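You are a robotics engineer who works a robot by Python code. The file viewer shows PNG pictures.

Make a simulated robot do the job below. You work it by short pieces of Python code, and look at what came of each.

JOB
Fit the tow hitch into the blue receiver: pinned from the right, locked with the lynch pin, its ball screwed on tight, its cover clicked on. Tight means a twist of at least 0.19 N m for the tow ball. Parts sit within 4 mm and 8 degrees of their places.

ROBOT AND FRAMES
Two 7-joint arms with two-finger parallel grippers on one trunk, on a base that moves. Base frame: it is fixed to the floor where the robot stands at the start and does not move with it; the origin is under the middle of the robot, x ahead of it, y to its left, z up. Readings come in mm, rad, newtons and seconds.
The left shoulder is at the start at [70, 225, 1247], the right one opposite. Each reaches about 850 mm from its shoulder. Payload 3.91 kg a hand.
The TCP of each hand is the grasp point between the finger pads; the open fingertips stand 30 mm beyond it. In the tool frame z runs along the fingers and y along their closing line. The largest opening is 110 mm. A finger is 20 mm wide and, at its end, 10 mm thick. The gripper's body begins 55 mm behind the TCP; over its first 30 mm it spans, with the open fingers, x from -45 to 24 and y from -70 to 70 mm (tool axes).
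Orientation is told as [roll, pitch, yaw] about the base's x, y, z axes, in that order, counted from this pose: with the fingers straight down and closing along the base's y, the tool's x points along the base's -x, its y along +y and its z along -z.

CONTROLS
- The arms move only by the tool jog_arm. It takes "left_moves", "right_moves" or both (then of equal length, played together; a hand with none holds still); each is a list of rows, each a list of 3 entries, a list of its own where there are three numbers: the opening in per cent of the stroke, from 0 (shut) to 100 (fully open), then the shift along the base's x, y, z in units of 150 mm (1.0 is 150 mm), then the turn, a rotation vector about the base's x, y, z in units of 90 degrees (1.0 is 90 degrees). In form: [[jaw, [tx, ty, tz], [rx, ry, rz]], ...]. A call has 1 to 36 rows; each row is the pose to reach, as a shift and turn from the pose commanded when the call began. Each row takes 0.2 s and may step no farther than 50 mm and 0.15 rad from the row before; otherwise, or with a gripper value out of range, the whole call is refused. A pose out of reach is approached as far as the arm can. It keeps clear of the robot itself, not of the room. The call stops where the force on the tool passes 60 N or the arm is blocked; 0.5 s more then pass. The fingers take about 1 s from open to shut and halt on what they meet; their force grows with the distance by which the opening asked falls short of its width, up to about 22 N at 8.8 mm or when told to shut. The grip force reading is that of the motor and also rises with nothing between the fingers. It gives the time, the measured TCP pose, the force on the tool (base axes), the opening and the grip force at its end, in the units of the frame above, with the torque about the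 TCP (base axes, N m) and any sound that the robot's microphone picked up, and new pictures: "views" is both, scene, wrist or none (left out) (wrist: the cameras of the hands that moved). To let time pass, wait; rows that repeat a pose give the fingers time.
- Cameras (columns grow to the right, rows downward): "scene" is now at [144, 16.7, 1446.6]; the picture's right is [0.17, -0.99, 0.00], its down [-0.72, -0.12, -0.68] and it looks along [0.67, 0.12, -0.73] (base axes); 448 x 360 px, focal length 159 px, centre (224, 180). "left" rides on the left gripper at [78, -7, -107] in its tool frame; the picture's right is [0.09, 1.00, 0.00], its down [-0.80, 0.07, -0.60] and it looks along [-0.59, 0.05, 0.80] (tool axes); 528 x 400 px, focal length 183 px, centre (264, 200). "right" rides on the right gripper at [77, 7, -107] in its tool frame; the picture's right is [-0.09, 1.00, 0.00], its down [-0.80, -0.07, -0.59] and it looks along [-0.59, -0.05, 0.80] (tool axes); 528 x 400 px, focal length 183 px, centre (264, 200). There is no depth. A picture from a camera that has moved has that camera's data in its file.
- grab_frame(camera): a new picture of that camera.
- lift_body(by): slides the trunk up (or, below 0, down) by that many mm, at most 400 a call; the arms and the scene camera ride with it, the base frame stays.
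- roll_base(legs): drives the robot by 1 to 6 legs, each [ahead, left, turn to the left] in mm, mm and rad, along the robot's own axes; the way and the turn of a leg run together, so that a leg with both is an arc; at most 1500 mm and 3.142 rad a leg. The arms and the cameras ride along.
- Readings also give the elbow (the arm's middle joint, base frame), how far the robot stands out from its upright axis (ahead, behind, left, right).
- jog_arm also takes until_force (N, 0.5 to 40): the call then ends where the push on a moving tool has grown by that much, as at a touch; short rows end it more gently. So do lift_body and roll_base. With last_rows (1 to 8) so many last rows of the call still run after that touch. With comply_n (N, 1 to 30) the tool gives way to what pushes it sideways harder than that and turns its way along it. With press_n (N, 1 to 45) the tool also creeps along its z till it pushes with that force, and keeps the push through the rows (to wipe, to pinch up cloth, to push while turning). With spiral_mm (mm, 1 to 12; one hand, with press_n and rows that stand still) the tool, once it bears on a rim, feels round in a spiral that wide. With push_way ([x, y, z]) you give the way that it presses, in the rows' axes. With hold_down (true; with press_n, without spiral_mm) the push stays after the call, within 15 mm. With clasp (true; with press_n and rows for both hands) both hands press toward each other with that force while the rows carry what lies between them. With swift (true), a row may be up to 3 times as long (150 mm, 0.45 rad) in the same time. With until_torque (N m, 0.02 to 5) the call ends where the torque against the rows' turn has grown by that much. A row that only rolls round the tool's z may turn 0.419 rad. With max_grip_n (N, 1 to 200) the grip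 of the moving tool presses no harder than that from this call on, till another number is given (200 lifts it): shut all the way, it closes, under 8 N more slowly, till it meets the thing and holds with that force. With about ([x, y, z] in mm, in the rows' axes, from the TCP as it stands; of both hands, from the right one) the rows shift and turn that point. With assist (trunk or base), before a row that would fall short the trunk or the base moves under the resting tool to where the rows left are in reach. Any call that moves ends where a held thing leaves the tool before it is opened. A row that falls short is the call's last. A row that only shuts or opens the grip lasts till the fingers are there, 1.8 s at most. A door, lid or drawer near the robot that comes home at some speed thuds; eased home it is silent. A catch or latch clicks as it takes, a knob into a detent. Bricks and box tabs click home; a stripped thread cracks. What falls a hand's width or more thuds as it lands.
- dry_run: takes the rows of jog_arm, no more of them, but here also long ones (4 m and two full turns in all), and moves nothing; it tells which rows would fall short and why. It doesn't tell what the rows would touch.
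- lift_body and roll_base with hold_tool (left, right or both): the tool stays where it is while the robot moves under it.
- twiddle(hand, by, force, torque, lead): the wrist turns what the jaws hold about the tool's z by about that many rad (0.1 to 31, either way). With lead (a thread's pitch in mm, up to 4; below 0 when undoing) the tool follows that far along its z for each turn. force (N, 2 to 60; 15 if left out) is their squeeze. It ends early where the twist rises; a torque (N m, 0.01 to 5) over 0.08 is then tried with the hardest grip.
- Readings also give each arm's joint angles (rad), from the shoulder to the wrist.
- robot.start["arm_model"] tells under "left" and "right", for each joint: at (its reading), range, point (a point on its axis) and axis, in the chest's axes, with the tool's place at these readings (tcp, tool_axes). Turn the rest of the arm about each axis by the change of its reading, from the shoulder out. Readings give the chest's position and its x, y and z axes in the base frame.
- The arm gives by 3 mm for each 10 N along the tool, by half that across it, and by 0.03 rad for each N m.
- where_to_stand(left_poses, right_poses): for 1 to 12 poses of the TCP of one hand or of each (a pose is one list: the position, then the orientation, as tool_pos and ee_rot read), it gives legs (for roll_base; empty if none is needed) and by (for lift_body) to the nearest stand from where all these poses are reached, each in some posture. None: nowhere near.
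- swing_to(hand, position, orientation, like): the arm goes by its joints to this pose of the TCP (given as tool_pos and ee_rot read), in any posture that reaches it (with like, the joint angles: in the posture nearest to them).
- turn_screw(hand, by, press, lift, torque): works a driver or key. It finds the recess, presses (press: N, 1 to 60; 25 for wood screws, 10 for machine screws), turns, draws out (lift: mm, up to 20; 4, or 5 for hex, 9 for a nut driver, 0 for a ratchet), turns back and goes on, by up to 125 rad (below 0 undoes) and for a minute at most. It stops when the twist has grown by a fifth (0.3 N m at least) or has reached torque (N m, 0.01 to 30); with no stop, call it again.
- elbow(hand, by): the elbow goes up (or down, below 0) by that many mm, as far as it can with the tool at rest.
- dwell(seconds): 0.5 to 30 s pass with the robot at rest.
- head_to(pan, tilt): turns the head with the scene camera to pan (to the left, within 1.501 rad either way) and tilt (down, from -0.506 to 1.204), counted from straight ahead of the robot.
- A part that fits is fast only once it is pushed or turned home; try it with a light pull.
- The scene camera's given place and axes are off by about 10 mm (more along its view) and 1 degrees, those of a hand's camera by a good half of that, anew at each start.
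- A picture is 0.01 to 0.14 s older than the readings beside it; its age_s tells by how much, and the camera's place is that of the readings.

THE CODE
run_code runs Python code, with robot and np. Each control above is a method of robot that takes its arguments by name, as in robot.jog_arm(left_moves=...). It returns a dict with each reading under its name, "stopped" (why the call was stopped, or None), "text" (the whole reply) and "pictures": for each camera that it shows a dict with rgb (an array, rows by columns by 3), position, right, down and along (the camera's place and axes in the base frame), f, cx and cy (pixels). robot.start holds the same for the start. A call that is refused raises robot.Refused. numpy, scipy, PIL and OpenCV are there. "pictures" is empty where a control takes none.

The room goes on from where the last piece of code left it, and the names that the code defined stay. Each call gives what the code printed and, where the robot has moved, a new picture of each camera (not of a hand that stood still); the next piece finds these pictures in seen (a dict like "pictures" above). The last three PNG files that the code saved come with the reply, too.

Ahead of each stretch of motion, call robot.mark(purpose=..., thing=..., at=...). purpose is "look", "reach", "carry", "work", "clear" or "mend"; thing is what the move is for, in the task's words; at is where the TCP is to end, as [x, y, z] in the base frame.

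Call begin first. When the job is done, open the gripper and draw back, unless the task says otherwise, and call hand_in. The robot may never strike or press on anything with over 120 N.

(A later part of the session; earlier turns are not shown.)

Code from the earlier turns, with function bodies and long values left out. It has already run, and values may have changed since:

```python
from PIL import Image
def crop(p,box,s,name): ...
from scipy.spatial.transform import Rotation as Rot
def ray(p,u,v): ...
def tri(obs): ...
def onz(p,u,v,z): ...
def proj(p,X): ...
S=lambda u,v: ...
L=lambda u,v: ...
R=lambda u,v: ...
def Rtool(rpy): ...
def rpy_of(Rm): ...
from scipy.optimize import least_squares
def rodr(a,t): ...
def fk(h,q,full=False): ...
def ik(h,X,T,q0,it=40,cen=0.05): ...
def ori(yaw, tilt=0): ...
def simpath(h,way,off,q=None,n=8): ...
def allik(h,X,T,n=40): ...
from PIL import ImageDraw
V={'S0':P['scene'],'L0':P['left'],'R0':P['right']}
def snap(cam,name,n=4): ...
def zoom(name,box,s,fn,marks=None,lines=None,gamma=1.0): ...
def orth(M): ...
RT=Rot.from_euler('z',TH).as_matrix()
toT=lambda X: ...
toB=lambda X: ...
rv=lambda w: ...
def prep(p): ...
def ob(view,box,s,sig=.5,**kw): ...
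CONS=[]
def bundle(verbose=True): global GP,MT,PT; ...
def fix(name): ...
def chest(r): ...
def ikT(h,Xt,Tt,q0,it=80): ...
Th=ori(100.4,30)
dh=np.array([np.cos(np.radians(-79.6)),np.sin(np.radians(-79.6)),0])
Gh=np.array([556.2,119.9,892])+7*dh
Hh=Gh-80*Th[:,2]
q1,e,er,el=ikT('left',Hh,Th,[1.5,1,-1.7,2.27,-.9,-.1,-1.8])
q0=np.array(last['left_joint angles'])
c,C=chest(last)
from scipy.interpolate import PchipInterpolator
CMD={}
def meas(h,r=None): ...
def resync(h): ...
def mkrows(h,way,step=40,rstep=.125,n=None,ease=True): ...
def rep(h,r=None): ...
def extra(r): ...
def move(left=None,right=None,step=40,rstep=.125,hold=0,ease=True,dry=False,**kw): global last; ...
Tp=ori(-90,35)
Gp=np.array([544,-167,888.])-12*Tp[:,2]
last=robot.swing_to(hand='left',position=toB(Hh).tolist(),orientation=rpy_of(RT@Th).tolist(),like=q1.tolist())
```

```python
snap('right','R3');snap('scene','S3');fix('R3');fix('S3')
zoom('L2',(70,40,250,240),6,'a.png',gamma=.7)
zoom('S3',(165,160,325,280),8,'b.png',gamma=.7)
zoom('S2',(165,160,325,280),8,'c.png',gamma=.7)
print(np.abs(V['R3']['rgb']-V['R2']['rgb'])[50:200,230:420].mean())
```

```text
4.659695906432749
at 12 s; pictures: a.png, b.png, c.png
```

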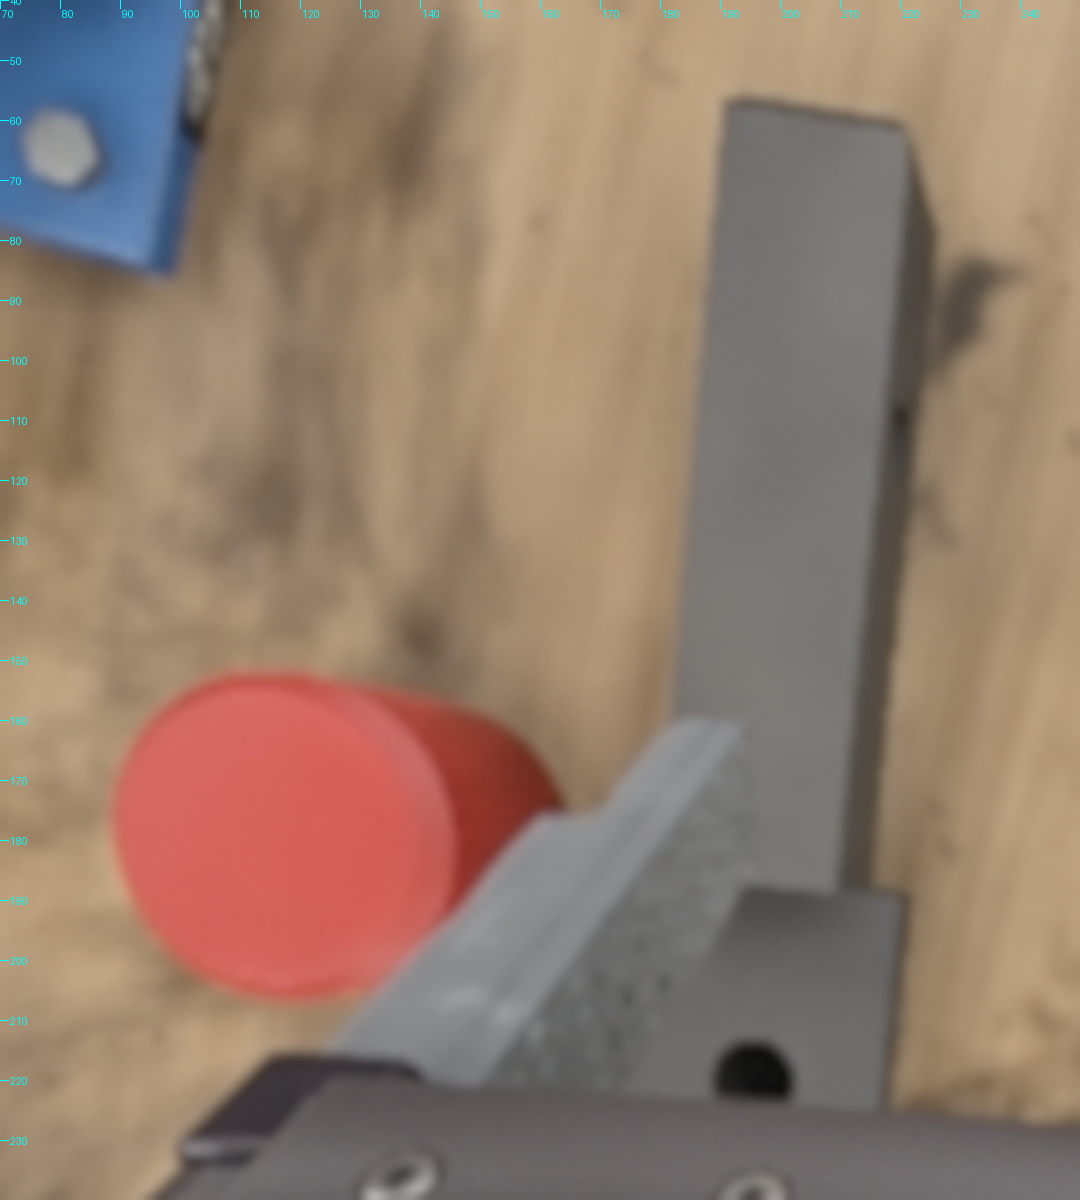

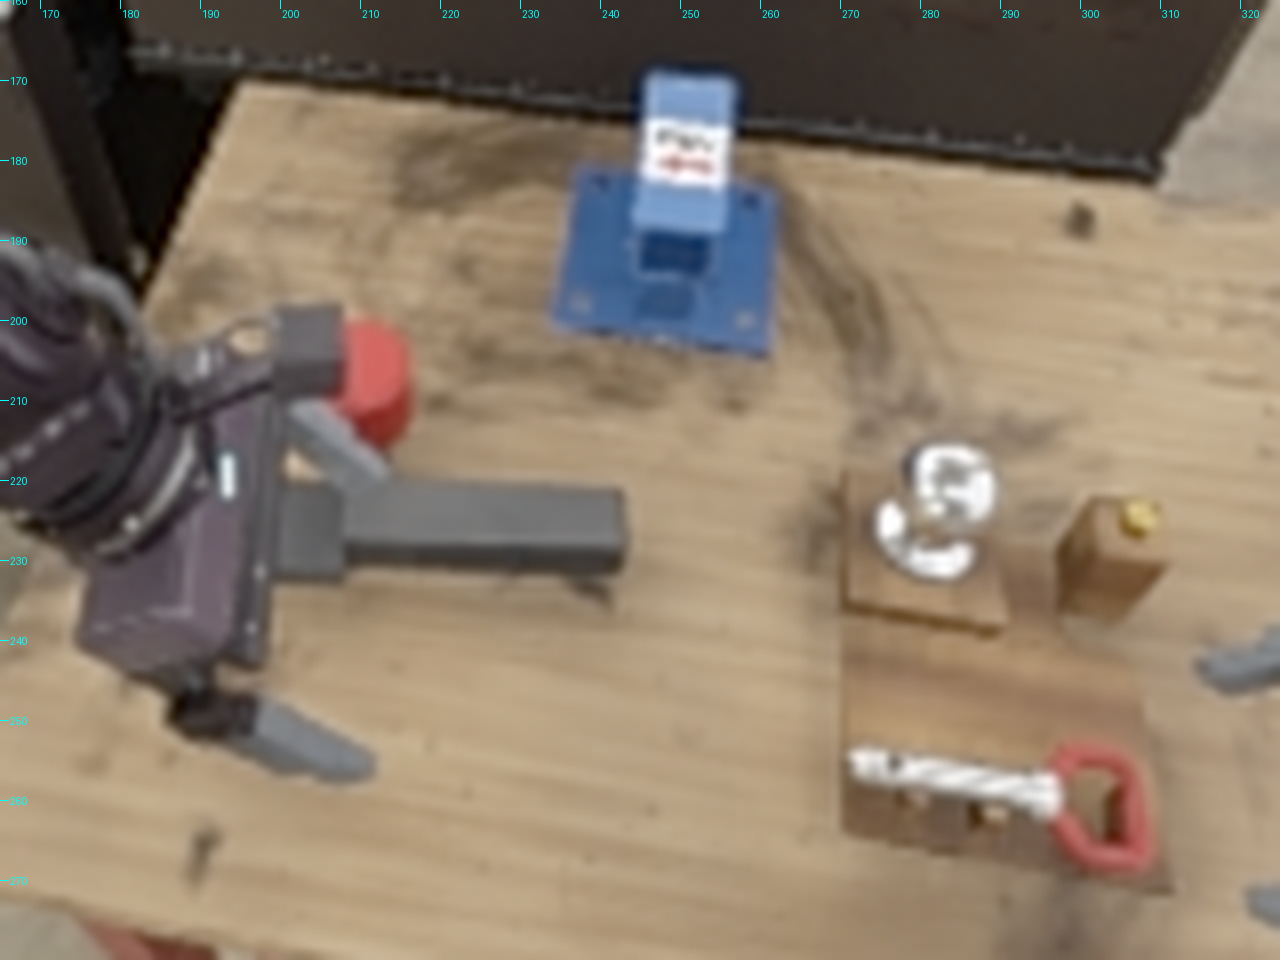

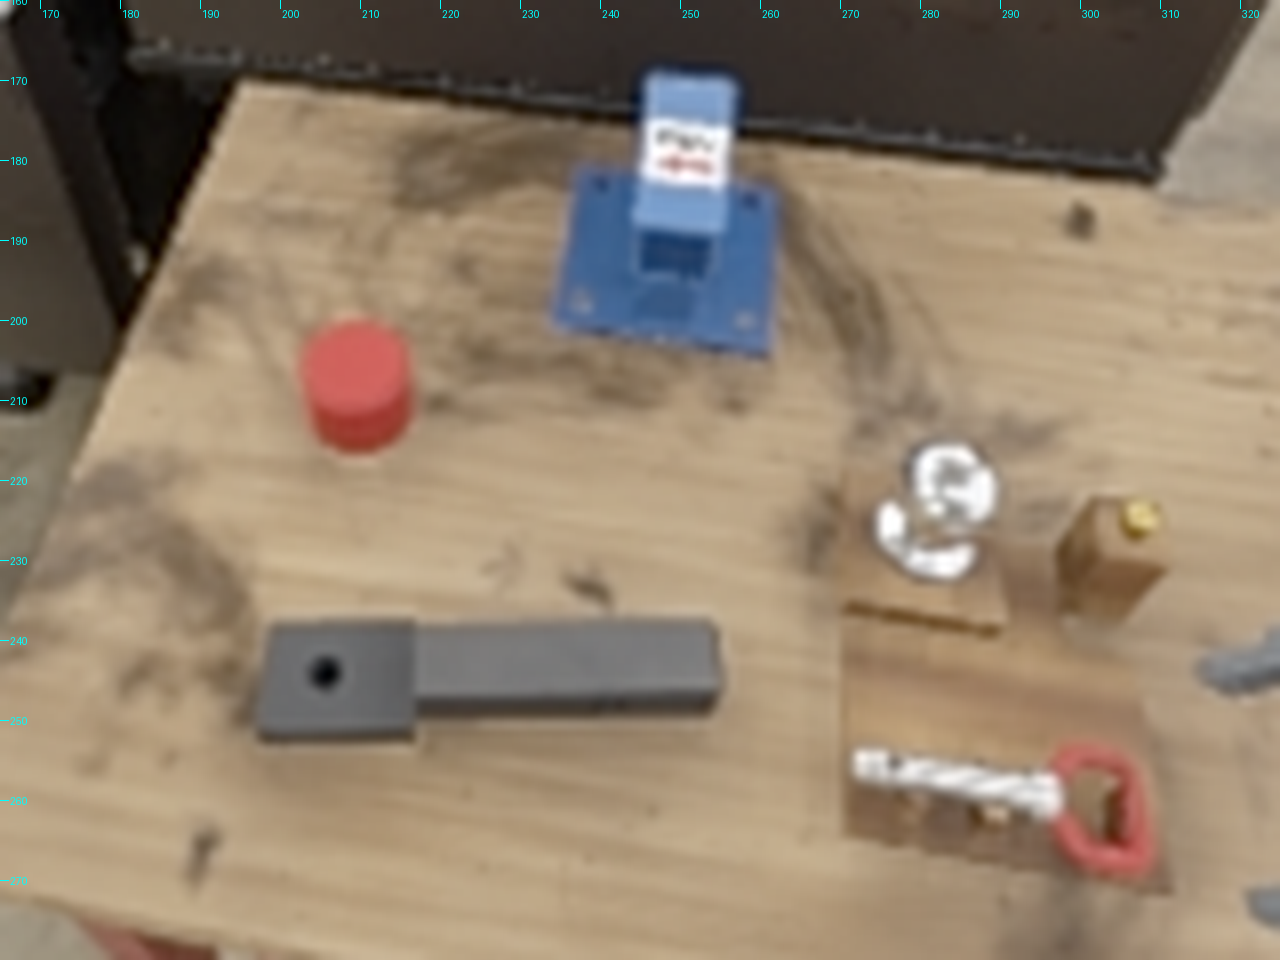

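```python
ob('L2',(70,40),6,.4,s_nl=(62,147),b_nl=(153,270),n_sh_f=(724,101),n_sh_n=(908,130),n_sr_n=(838,891))
ob('L2',(70,40),6,1.,k1=(965,295),cover=(282,836))
ob('R2',(220,0),5,.4,pinhole=(172,385),pintip=(171,319),lynch=(833,777),s_nr=(1166,72),b_nr=(1087,161),blk_nl=(505,340),blk_nr=(521,647),blk_fr=(838,612),post_nl=(704,722),post_nr=(712,884),post_fr=(877,868),post_fl=(871,704))
ob('R2',(220,0),5,1.,sh_n=(247,66),sh_f=(383,22))
for s_ in ['S2','S3']:
    ob(s_,(165,160),8,.5,r_tbl=(648,70),r_tbr=(736,76),r_tfl=(635,225),r_tfr=(725,232),b_nl=(552,322),b_nr=(772,352),b_fl=(577,167),s_nl=(580,301),s_nr=(745,320),s_fl=(600,184),s_fr=(750,201),knot=(1080,220),lynch=(1143,516),pinhole=(895,764),pintip=(852,762),k2=(203,851),k1=(592,589),ball=(951,487),blk_nl=(848,603),blk_nr=(1005,626))
ob('S3',(165,160),8,.4,n_sh_f=(623,490),n_sh_n=(627,551),n_sr_n=(345,541))
ob('R1',(155,85),7,.4,blk_nr=(364,460),blk_nl=(606,445),post_nr=(136,603),post_nl=(238,595))
ob('L1',(0,0),7,.5,blk_nl=(247,342))
CONS.append(lambda D:np.array([D['n_sh_f'][2]-D['sh_f'][2],D['n_sh_n'][2]-D['sh_f'][2],D['n_sr_n'][2]-D['sh_f'][2],D['sh_n'][2]-D['sh_f'][2],D['sr_n'][2]-D['sh_f'][2],D['sr_f'][2]-D['sh_f'][2]]+[D[k][2]-D['r_tfl'][2] for k in ['r_tfr','r_tbl','r_tbr']]+[D[k][2]-D['s_nl'][2] for k in ['s_nr','s_fl','s_fr']]+[D[k][2]-D['b_nl'][2] for k in ['b_nr','b_fl']]+[D[k][2]-D['k1'][2] for k in ['k2','knot']])/.3)
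bundle()
```

```text
left grip res 0.9599667628067436
right grip res 0.6329867074020399
L0 rms 0.44 [-0.07 -0.2   0.32 -0.75 -0.11 -0.81] [('sr_f', [0.3, 1.5])]
L1 rms 0.25 [-0.28 -0.05  0.11 -0.08  0.58  0.26] []
L2 rms 0.56 [-0.34  0.1  -0.15  0.07  0.2   0.09] [('cover', [0.9, 1.2]), ('k1', [-0.4, 1.4])]
R0 rms 0.34 [ 0.09  0.19  0.24  0.79 -0.23 -0.4 ] []
R1 rms 0.26 [ 0.2  -0.12 -0.31 -0.79  0.11 -0.24] []
R2 rms 0.35 [ 0.35  0.05 -0.21 -0.11 -0.4  -0.15] [('sh_f', [0.4, 1.4])]
S0 rms 0.29 [-0.07  0.16  0.03  0.5   0.15  0.76] []
S1 rms 0.27 [ 0.01 -0.09  0.09 -0.3  -0.29 -0.13] []
S2 rms 0.22 [ 0.04 -0.07 -0.08 -0.2   0.13 -0.4 ] []
S3 rms 0.23 [ 0.07  0.02 -0.04  0.15 -0.02 -0.28] []
[[-2.    2.71 -0.84  9.34 -3.26  2.06]
 [ 4.85  3.69 -1.14  0.31  1.94  8.05]
 [ 0.91 -1.13  5.4  -3.68 -3.52 18.57]] [  9.09  54.95  29.7   23.29 -63.16  24.66  45.04]
b_fl [881.1  85.  864. ]
b_nl [760.6  85.  864. ]
b_nr [759.6 -34.9 864.1]
ball [ 646.5 -100.9  938.9]
blk_nl [619.3 -68.8 876.2]
blk_nr [ 618.4 -138.4  874.9]
cover [692.2 178.5 899.9]
hole [548.8 159.  873.9]
k1 [613.8  47.  858.9]
k2 [474.9 195.5 858.9]
knot [ 886.6 -215.3  858.9]
lynch [ 651.8 -183.9  930.7]
n_sh_f [652.8  38.5 888.5]
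n_sh_n [622.   34.3 888.5]
n_sr_n [604.2 164.2 888.5]
pinhole [543.4 -82.1 894. ]
pintip [543.8 -65.9 890.8]
pl_fl [567.9 191.  872.3]
pl_nl [520.6 182.6 871.9]
post_nl [ 638.8 -169.   915.2]
post_nr [ 639.6 -199.2  912.5]
r_bfl [754.6  45.7 924.4]
r_tbl [860.8  46.5 965. ]
r_tbr [862.1  -0.4 964.9]
r_tfl [754.5  46.3 964.8]
r_tfr [755.1   2.7 964.7]
s_fl [864.9  68.6 869.3]
s_fr [862.5 -20.4 869.3]
s_nl [774.6  69.6 869.3]
s_nr [773.4 -21.  869.3]
sh_f [594.8  -8.1 888.5]
sh_n [564.3 -12.8 888.5]
shole_n [556.2  34.6 871.3]
sr_f [571.1 122.8 888.5]
sr_n [540.5 117.1 888.5]
at 12 s; pictures: none, as the robot has not moved
```

```python
import cv2
def rect(name,axis,val,r1,r2,s,fn,gamma=.7,grid=10,circles=()):
    # plane in table frame; r1 horizontal range, r2 vertical range (top to bottom)
    ax={'z':(2,1,0),'u':(0,1,2),'v':(1,0,2)}[axis]
    W=int(abs(r1[1]-r1[0])*s);H=int(abs(r2[1]-r2[0])*s)
    a=r1[0]+(np.arange(W)+.5)/W*(r1[1]-r1[0]);b=r2[0]+(np.arange(H)+.5)/H*(r2[1]-r2[0])
    G=np.zeros((H,W,3));G[...,ax[0]]=val;G[...,ax[1]]=a[None];G[...,ax[2]]=b[:,None]
    uv=(proj(V[name],toB(G))-.5).astype(np.float32)
    o=cv2.remap(V[name]['rgb'].astype(np.float32),uv[...,0],uv[...,1],cv2.INTER_CUBIC)
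    im=Image.fromarray((255*(np.clip(o,0,255)/255)**gamma).astype(np.uint8));d=ImageDraw.Draw(im)
    fx=lambda x:(x-r1[0])/(r1[1]-r1[0])*W;fy=lambda y:(y-r2[0])/(r2[1]-r2[0])*H
    xs=np.arange(np.ceil(min(r1)/grid)*grid,max(r1),grid);ys=np.arange(np.ceil(min(r2)/grid)*grid,max(r2),grid)
    for x in xs:
        d.text((fx(x)-8,2),'%d'%x,fill=(0,255,255))
        for y in ys:d.line([(fx(x)-2,fy(y)),(fx(x)+2,fy(y))],fill=(0,255,255));d.line([(fx(x),fy(y)-2),(fx(x),fy(y)+2)],fill=(0,255,255))
    for y in ys:d.text((2,fy(y)-5),'%d'%y,fill=(0,255,255))
    for x,y,rr in circles:d.ellipse([fx(x)-rr*s,fy(y)-rr*s,fx(x)+rr*s,fy(y)+rr*s],outline=(0,255,0))
    im.save(fn);return o
from scipy.ndimage import map_coordinates,gaussian_filter1d
def edge(name,A,B,nrm,w=3,n=20):
    # offset along nrm (table frame) of the strongest edge near the segment A-B
    A,B,nrm=map(lambda x:np.array(x,float),(A,B,nrm));t=np.arange(-w,w+.01,.05)
    G=A+(B-A)*np.linspace(0,1,n)[:,None,None]+t[None,:,None]*nrm
    uv=proj(V[name],toB(G))-.5
    pr=np.stack([map_coordinates(V[name]['rgb'][...,c].astype(float),[uv[...,1],uv[...,0]],order=3).mean(0) for c in range(3)],-1)
    g=np.linalg.norm(gaussian_filter1d(pr,4,axis=0,order=1),axis=1);return round(t[g.argmax()],2)
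rect('L2','z',888.5,(230,20),(680,580),6,'a.png')
dh=np.array([17.8,-129.9,0]);dh/=np.linalg.norm(dh);nh=np.array([-dh[1],dh[0],0]);O=np.array([604.2,164.2,888.5])+15.3*nh
for s0 in [5,40,70,100]:
    print(s0,[edge('L2',O+dh*s0+k*15.3*nh,O+dh*(s0+25)+k*15.3*nh,nh,2) for k in (-1,1)])
print('rear',edge('L2',O-13*nh,O+2*nh,dh),'tip',edge('L2',O-10*nh+131*dh,O+10*nh+131*dh,dh),O,np.degrees(np.arctan2(dh[1],dh[0])))
print('hole',(toT(onz(V['L2'],195.7,220,873.5))-O)@np.array([dh,nh]).T)
rect('R1','u',755,(60,-10),(975,910),10,'b.png',grid=5)
rect('L1','v',46,(870,745),(975,910),8,'c.png',grid=5)
```

```text
5 [np.float64(0.2), np.float64(1.25)]
40 [np.float64(0.0), np.float64(1.5)]
70 [np.float64(-0.35), np.float64(1.35)]
100 [np.float64(-0.5), np.float64(1.0)]
rear -0.9 tip 1.5 [619.36 166.28 888.5 ] -82.19743979168112
hole [-40.7    1.37]
at 12 s; pictures: a.png, b.png, c.png
```

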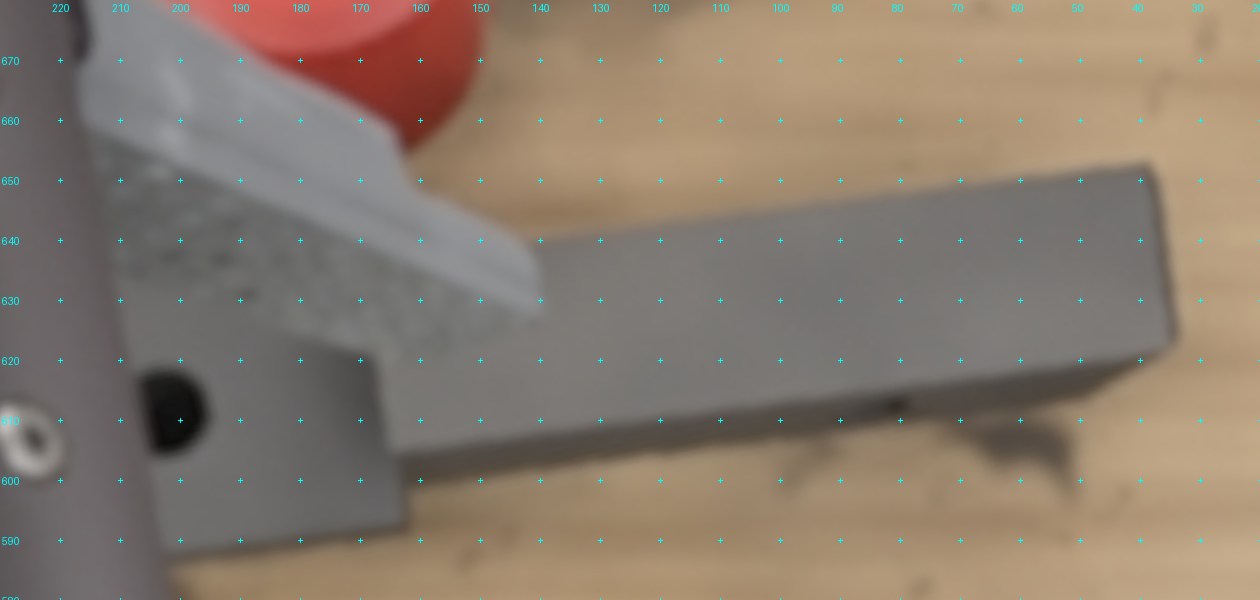

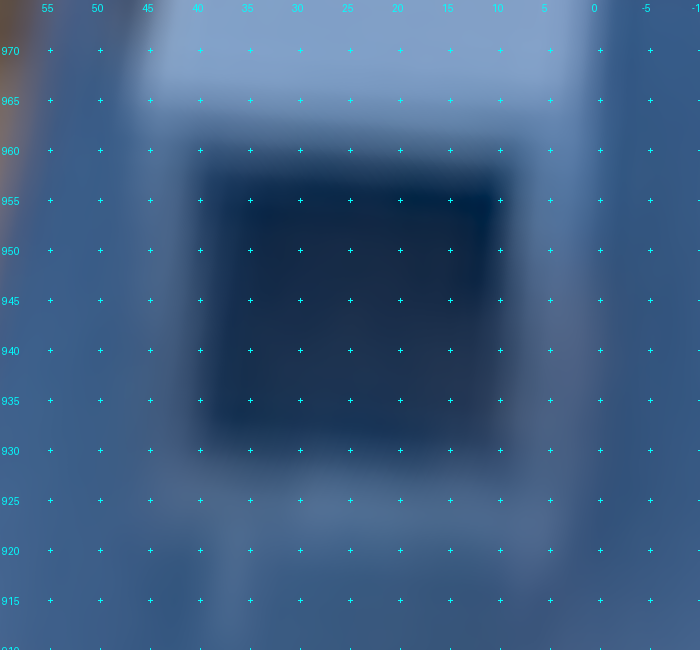

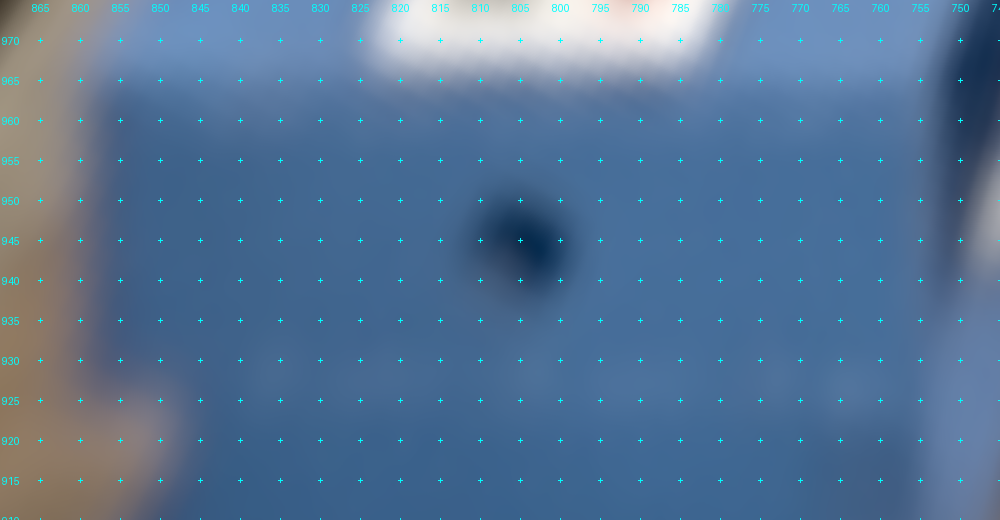

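```python
def toolpt(h,u,v,ax,val):
    c,C=MT[h];d=C@np.array([(u-264)/183.3,(v-200)/183.3,1]);return c+d*(val-c[ax])/d[ax]
print([toolpt('left',*uv,0,10) for uv in [(340,173),(351,188),(360,191),(372,206),(391,233)]])
snap('left','tmp',1);print('still',np.abs(V['tmp']['rgb']-V['L2']['rgb'])[40:220,170:240].mean())
ah=-82.45;dh=np.array([np.cos(np.radians(ah)),np.sin(np.radians(ah)),0]);nh=np.array([-dh[1],dh[0],0]);O=np.array([620.0,167.3,888.5])
Th=ori(ah+180,30);Gh=O+7*dh+[0,0,3.5]
robot.mark(purpose="reach",thing="tow hitch",at=toB(Gh).tolist())
move(left=[(Gh-65*Th[:,2],Th,38),(Gh-40*Th[:,2],Th,38),(Gh,Th,38)],step=18)
snap('left','L3');fix('L3')
rect('L3','z',888.5,(230,20),(680,580),6,'a.png')
```

```text
[array([10.  , 63.63, 27.18]), array([10.  , 63.85,  4.14]), array([10.  , 69.1 ,  0.87]), array([ 10.  ,  69.38, -16.38]), array([ 10.  ,  68.27, -39.71])]
still 6.736269841269841
left t 14.6 pos [620.5 160.5 891.3] cmd [620.9 160.4 892. ] dR [0.002, 0.0, 0.004] F [ 0.6 -0.   0.1] M [0.01 0.02 0.01] gap 41.8 grip 0.1 q [ 1.22  1.04 -1.58  1.98 -0.9  -0.   -2.17]
stopped: None
   > left joints allow a turn about the tool's z of: [0.873, -5.236]
at 15 s; pictures: scene, left, a.png
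```

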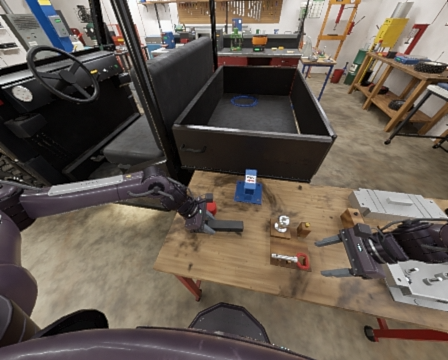

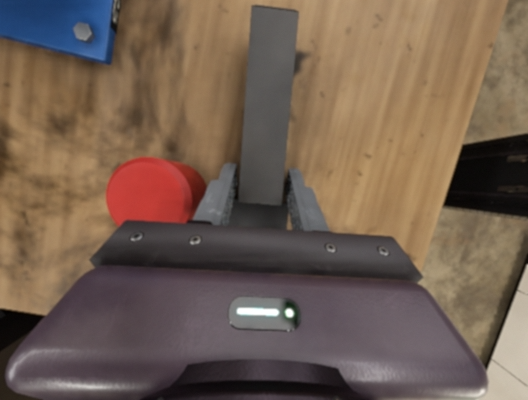

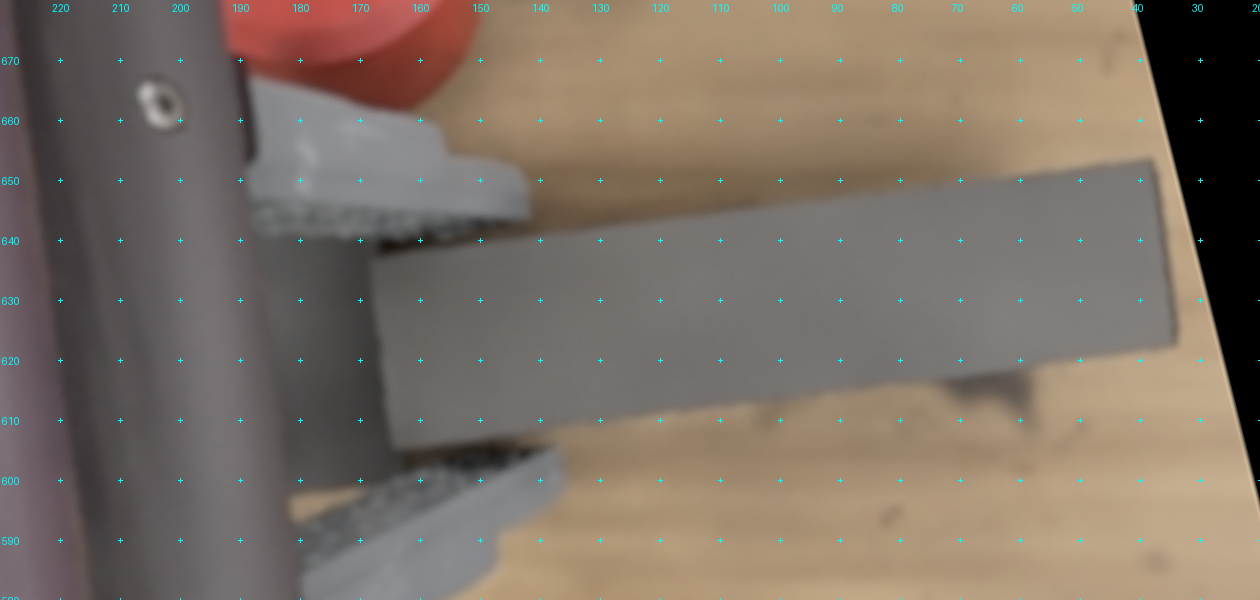

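```python
def jaw(h,j,**kw):
    global last
    last=robot.jog_arm(**{h+'_moves':[[j,[0,0,0],[0,0,0]]]},**kw);CMD[h][2]=j;rep(h);print(last['stopped']);extra(last)
jaw('left',0)
snap('left','L4');fix('L4')
robot.mark(purpose="carry",thing="tow hitch",at=toB([615,24.5,963]).tolist())
move(left=[(Gh+[-2,-8,50],Th,0)],step=22)
snap('left','L5');fix('L5')
zoom('L4',(190,0,340,230),4,'a.png');zoom('L5',(190,0,340,230),4,'b.png')
```

```text
left t 15.6 pos [620.8 160.3 891.6] cmd [620.9 160.4 892. ] dR [0.002, 0.0, 0.0] F [1.2 1.7 1.9] M [0.01 0.06 0.1 ] gap 32.1 grip 22.3 q [ 1.22  1.03 -1.58  1.98 -0.91  0.   -2.17]
None
   > left_mean force: [0.06, 0.51, 1.01]
   > right_mean force: [0.07, -0.16, -0.18]
   > left joints allow a turn about the tool's z of: [0.873, -5.236]
left t 17.0 pos [618.5 153.1 940.1] cmd [618.9 152.4 942. ] dR [0.008, 0.006, -0.002] F [ -0.1   0.8 -11.5] M [ 0.34  0.07 -0.03] gap 31.5 grip 22.1 q [ 1.33  1.04 -1.54  2.06 -1.    0.05 -2.05]
stopped: None
   > left joints allow a turn about the tool's z of: [0.873, -5.061]
at 17 s; pictures: scene, left, a.png, b.png
```

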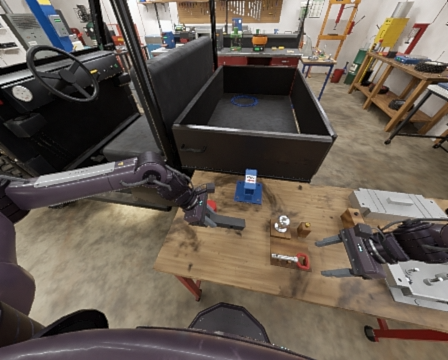

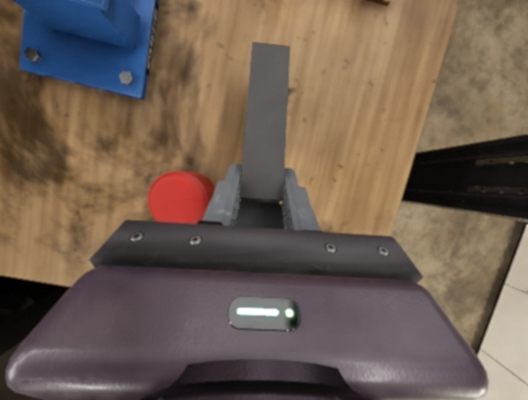

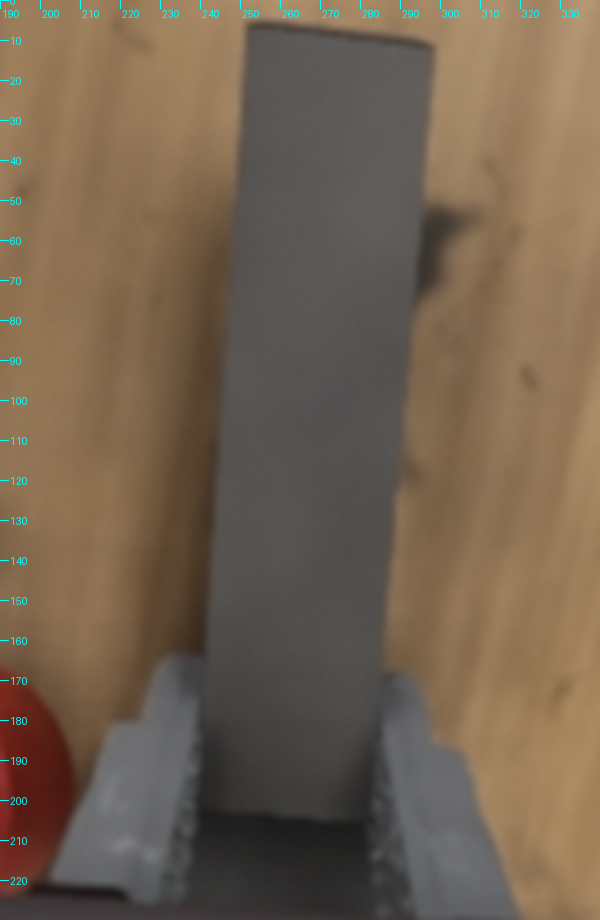

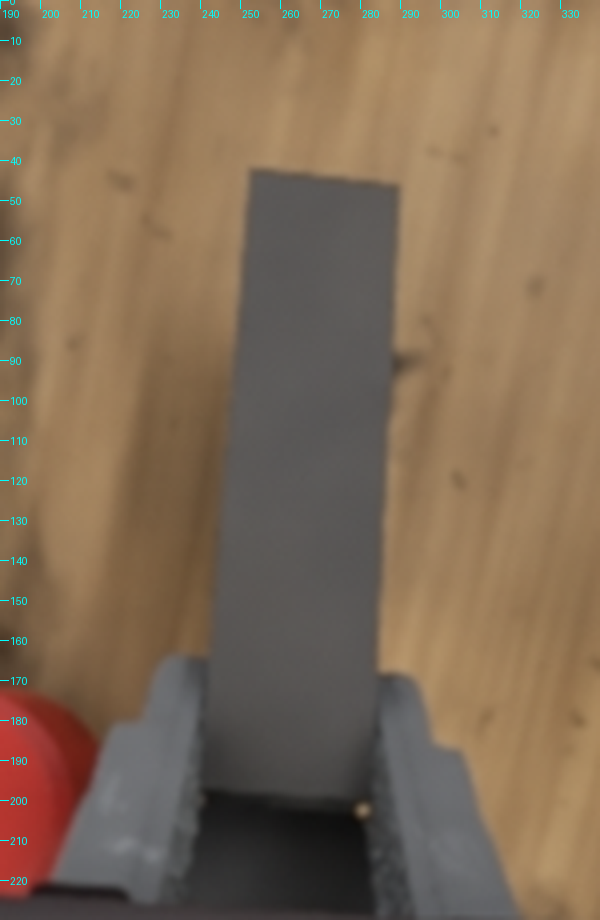

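```python
def pjt(h,X):
    c,C=MT[h];Y=(np.asarray(X,float)-c)@C;return Y[...,:2]/Y[...,2:]*183.3+[264,200]
# hitch frame: origin rear top middle, x along shank, z up
def hfit(uv,Lh=133,Wh=32):
    M=np.array([[Lh,Wh/2,0],[Lh,-Wh/2,0],[0,Wh/2,0],[0,-Wh/2,0]])
    R_=ori(180,30).T
    f=lambda x:np.r_[(pjt('left',x[:3]+M@(R_@rv(x[3:])).T)-uv).ravel(),x[3]*200]
    s=least_squares(f,np.zeros(6));return s.x[:3],R_@rv(s.x[3:]),np.degrees(s.x[3:]),s.fun
for uv in [[(247,26),(434,50),(199,809),(368,822)],[(249,168),(400,185),(206,790),(372,800)]]:
    o,Rh,ang,fun=hfit(np.array(uv)/4+[190,0]);print(o,ang,fun)
X,T=meas('left');print('tip bottom',X+T@(o+Rh@[133,0,-32]))
snap('scene','S4');fix('S4');snap('right','R4');fix('R4')
zoom('S4',(165,180,265,250),10,'a.png',gamma=.7);zoom('R4',(220,0,380,80),7,'b.png',gamma=.7)
```

```text
[-8.4   0.24  2.31] [ 0.01 -0.23 -0.09] [-0.06  0.17  0.14 -0.14 -0.08  0.14 -0.   -0.18  0.03]
[-6.73  1.13  6.7 ] [ 0.01 12.53  0.38] [ 0.21  0.17 -0.18 -0.22 -0.04 -0.03  0.01  0.06  0.03]
tip bottom [633.38  34.21 869.82]
at 17 s; pictures: a.png, b.png
```

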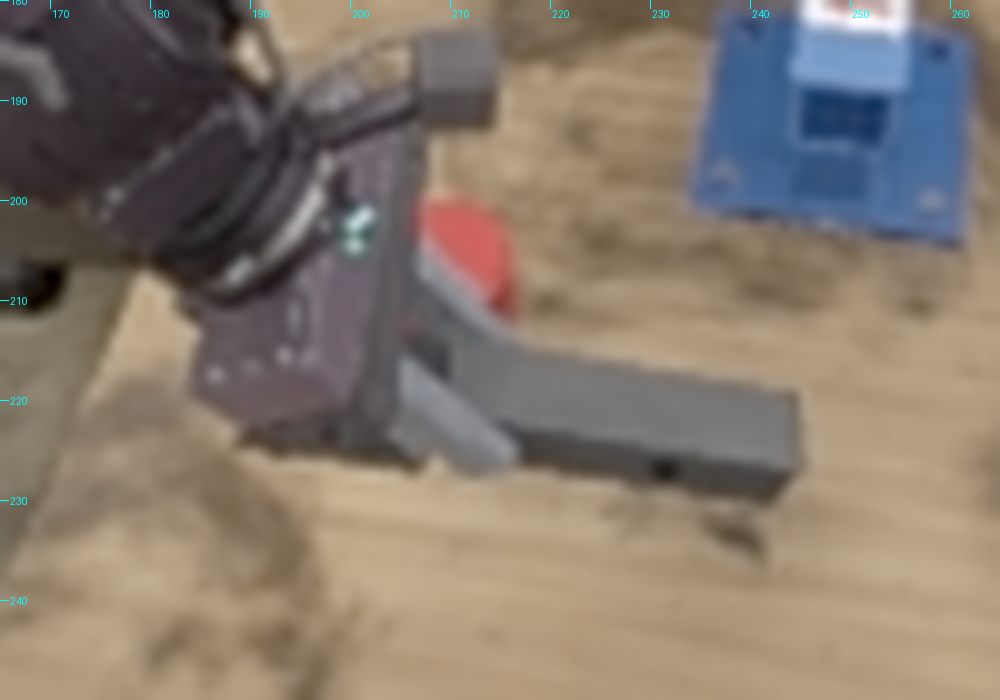

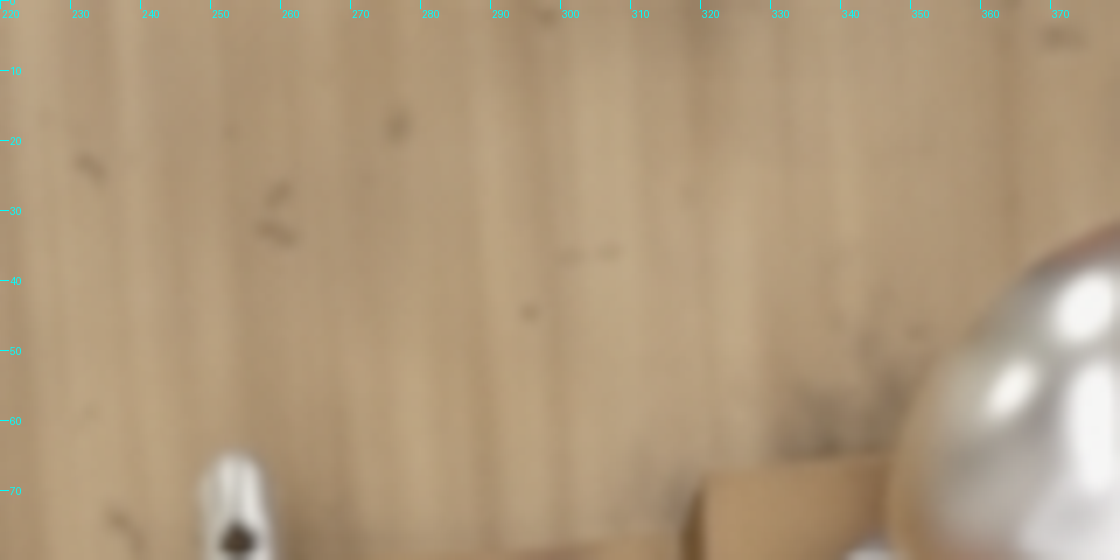

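```python
for a,b in [((252.25,42),(244.7,219.3)),((290,46.25),(245.3,226.6))]:
    x,e=tri([(V['L5'],*a),(V['S4'],*b)]);print(toT(x),e)
last=robot.dwell(seconds=0.5);rep('left');extra(last)
snap('left','L6');fix('L6');zoom('L6',(190,0,340,230),4,'b.png')
```

```text
[651.44  32.39 905.62] [0.11 0.11]
[620.79  28.6  907.4 ] [1.08 1.08]
left t 17.5 pos [618.7 153.6 941.6] cmd [618.9 152.4 942. ] dR [0.002, 0.004, -0.003] F [ -1.1  -0.2 -11.4] M [ 0.29  0.08 -0.02] gap 31.4 grip 22.1 q [ 1.33  1.05 -1.54  2.06 -1.    0.05 -2.05]
   > left_mean force: [-0.44, 0.18, -11.22]
   > right_mean force: [0.27, 0.3, 0.2]
at 17 s; pictures: scene, b.png
```

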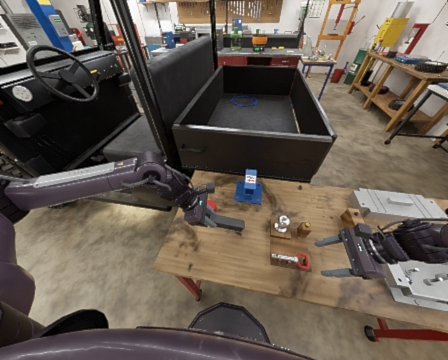

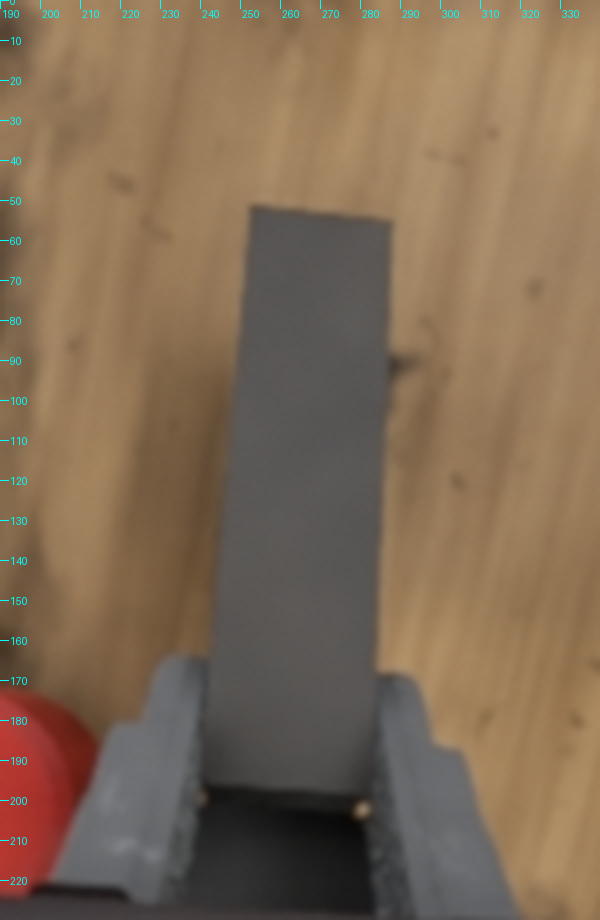

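```python
G1=Gh+[-2,-8,0.5]
G2=G1+22.5*dh+[0,0,-1.3]
robot.mark(purpose="mend",thing="tow hitch",at=toB(G2).tolist())
move(left=[(G1,Th,0)],step=14)
jaw('left',38)
move(left=[(G2,Th,38)],step=14)
snap('left','L7');fix('L7');zoom('L7',(190,0,340,230),4,'b.png')
```

```text
left t 18.8 pos [621.9 153.6 897.1] cmd [618.9 152.4 892.5] dR [-0.004, -0.002, 0.001] F [1.1 1.5 3.2] M [-0.14 -0.22  0.24] gap 31.8 grip 21.6 q [ 1.24  1.02 -1.58  1.98 -0.91 -0.   -2.15]
stopped: None
   > left joints allow a turn about the tool's z of: [0.873, -5.236]
left t 20.5 pos [621.8 153.9 897.5] cmd [618.9 152.4 892.5] dR [-0.002, 0.002, 0.001] F [1.2 0.1 0.1] M [0.02 0.   0.01] gap 41.9 grip 0.1 q [ 1.24  1.02 -1.58  1.99 -0.91 -0.   -2.15]
None
   > left_mean force: [-0.02, -0.18, -1.17]
   > right_mean force: [0.06, -0.36, 0.17]
   > left joints allow a turn about the tool's z of: [0.873, -5.236]
left t 21.4 pos [621.3 129.8 891.6] cmd [621.9 130.1 891.2] dR [-0.002, 0.002, 0.001] F [-0.1 -0.4 -0.3] M [-0.04 -0.   -0.01] gap 41.9 grip 0.1 q [ 1.22  0.95 -1.58  1.97 -0.9  -0.04 -2.11]
stopped: None
   > left joints allow a turn about the tool's z of: [0.873, -5.236]
at 21 s; pictures: scene, left, b.png
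```

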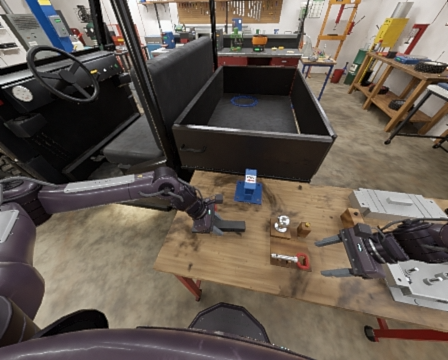

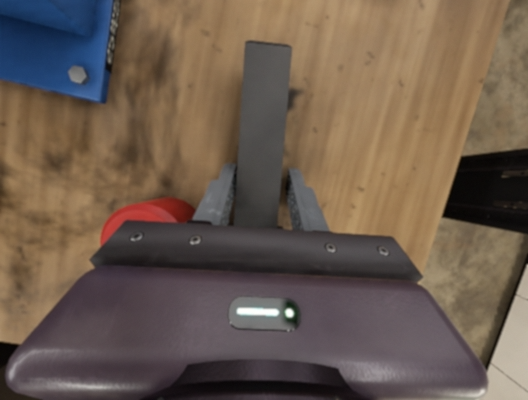

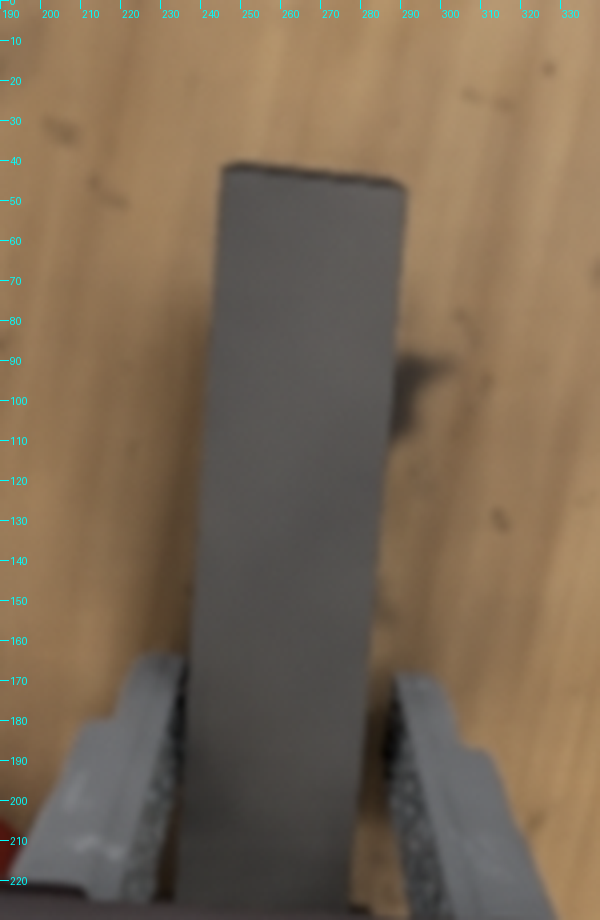

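```python
a=toT(onz(V['L7'],245.2,42.5,888.5));b=toT(onz(V['L7'],291.8,47.5,888.5));c_=toT(onz(V['L7'],233.8,222,888.5));d_=toT(onz(V['L7'],277.5,224,888.5))
tip=(a+b)/2;dd=tip-(c_+d_)/2;dd/=np.linalg.norm(dd);ah=np.degrees(np.arctan2(dd[1],dd[0]));print(tip,ah,np.linalg.norm(a-b),np.linalg.norm(c_-d_))
G3=tip-(133-29.5)*dd;G3[2]=891;print(G3);Th=ori(ah+180,30)
assert np.linalg.norm(G3-G2)<8
move(left=[(G3,Th,38)],ease=False)
jaw('left',0)
snap('left','L8');fix('L8')
robot.mark(purpose="carry",thing="tow hitch",at=toB([638,24.5,963]).tolist())
move(left=[(G3+[0,-8,45],Th,0)],step=20)
snap('left','L9');fix('L9')
zoom('L8',(190,0,340,230),4,'a.png');zoom('L9',(190,0,340,230),4,'b.png')
```

```text
[637.45  28.26 888.5 ] -82.48694498177264 31.765600717486052 32.6271216177492
[623.92 130.87 891.  ]
left t 22.1 pos [625.2 131.1 890.5] cmd [623.9 130.9 891. ] dR [-0.002, 0.002, 0.002] F [-0.2  0.   0.9] M [ 0.02 -0.03 -0.02] gap 41.9 grip 0.4 q [ 1.23  0.95 -1.58  1.96 -0.9  -0.04 -2.12]
stopped: None
   > left joints allow a turn about the tool's z of: [0.873, -5.236]
left t 22.8 pos [622.9 131.3 891.5] cmd [623.9 130.9 891. ] dR [0.0, 0.003, 0.001] F [-1.1  1.7  1.3] M [-0.02 -0.06 -0.03] gap 32.0 grip 22.0 q [ 1.23  0.95 -1.58  1.96 -0.91 -0.04 -2.12]
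None
   > left_mean force: [-0.51, 0.22, 0.45]
   > right_mean force: [-0.04, 0.15, 0.24]
   > left joints allow a turn about the tool's z of: [0.873, -5.236]
left t 24.1 pos [624.2 122.7 937. ] cmd [623.9 122.9 936. ] dR [0.006, 0.006, 0.002] F [  0.2  -0.  -11.6] M [ 0.11 -0.01 -0.03] gap 32.0 grip 22.0 q [ 1.3   0.95 -1.52  2.02 -1.   -0.01 -2.  ]
stopped: None
   > left joints allow a turn about the tool's z of: [1.047, -5.061]
at 24 s; pictures: scene, left, a.png, b.png
```

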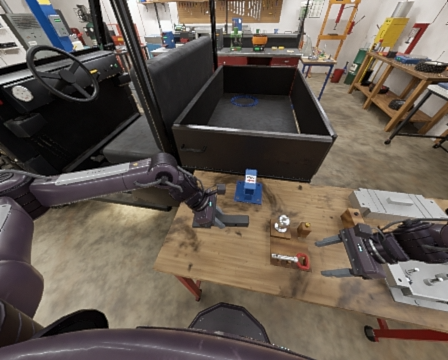

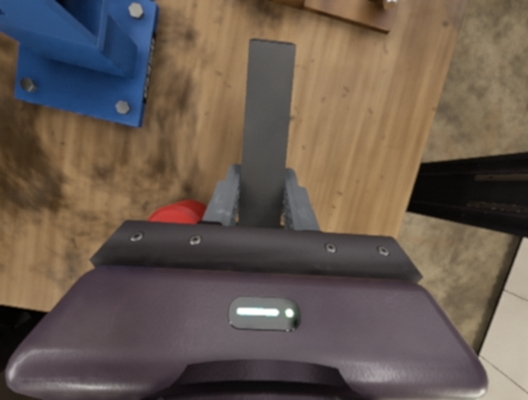

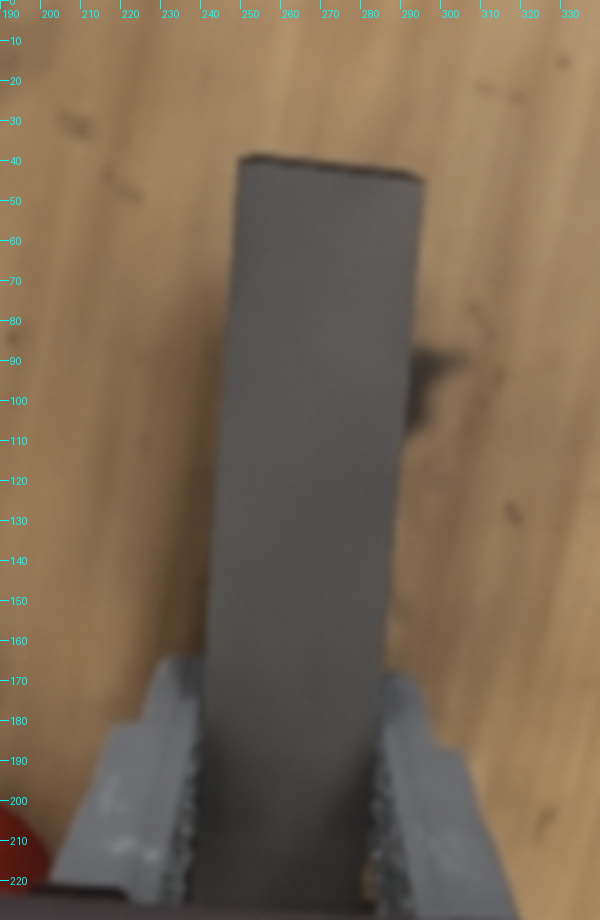

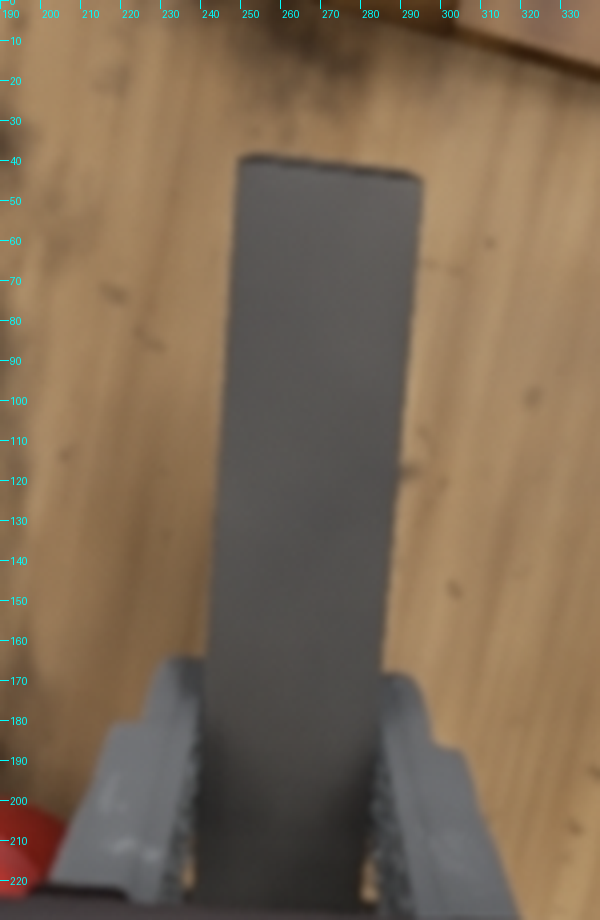

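```python
Ti=ori(179.5,30.3)
move(left=[([628,95,958],ori(125,30.1),0),([638,25.5,963],Ti,0)],step=30)
snap('left','L10');fix('L10');snap('scene','S5');fix('S5')
zoom('L9',(0,0,170,140),7,'a.png',marks=list(PT.values()),gamma=.7);zoom('L10',(190,0,360,110),7,'b.png',marks=list(PT.values()),gamma=.7)
zoom('S5',(215,160,285,250),10,'c.png',gamma=.7)
```

```text
left t 27.3 pos [638.6  27.  963.7] cmd [638.   25.5 963. ] dR [0.002, -0.0, -0.001] F [ -0.6   0.2 -10.4] M [-0.02  0.11  0.02] gap 32.0 grip 21.9 q [ 1.63  0.19 -1.77  1.95 -1.47 -0.54  0.18]
stopped: None
   > left joints allow a turn about the tool's z of: [3.491, -2.793]
at 27 s; pictures: scene, left, a.png, b.png, c.png
```

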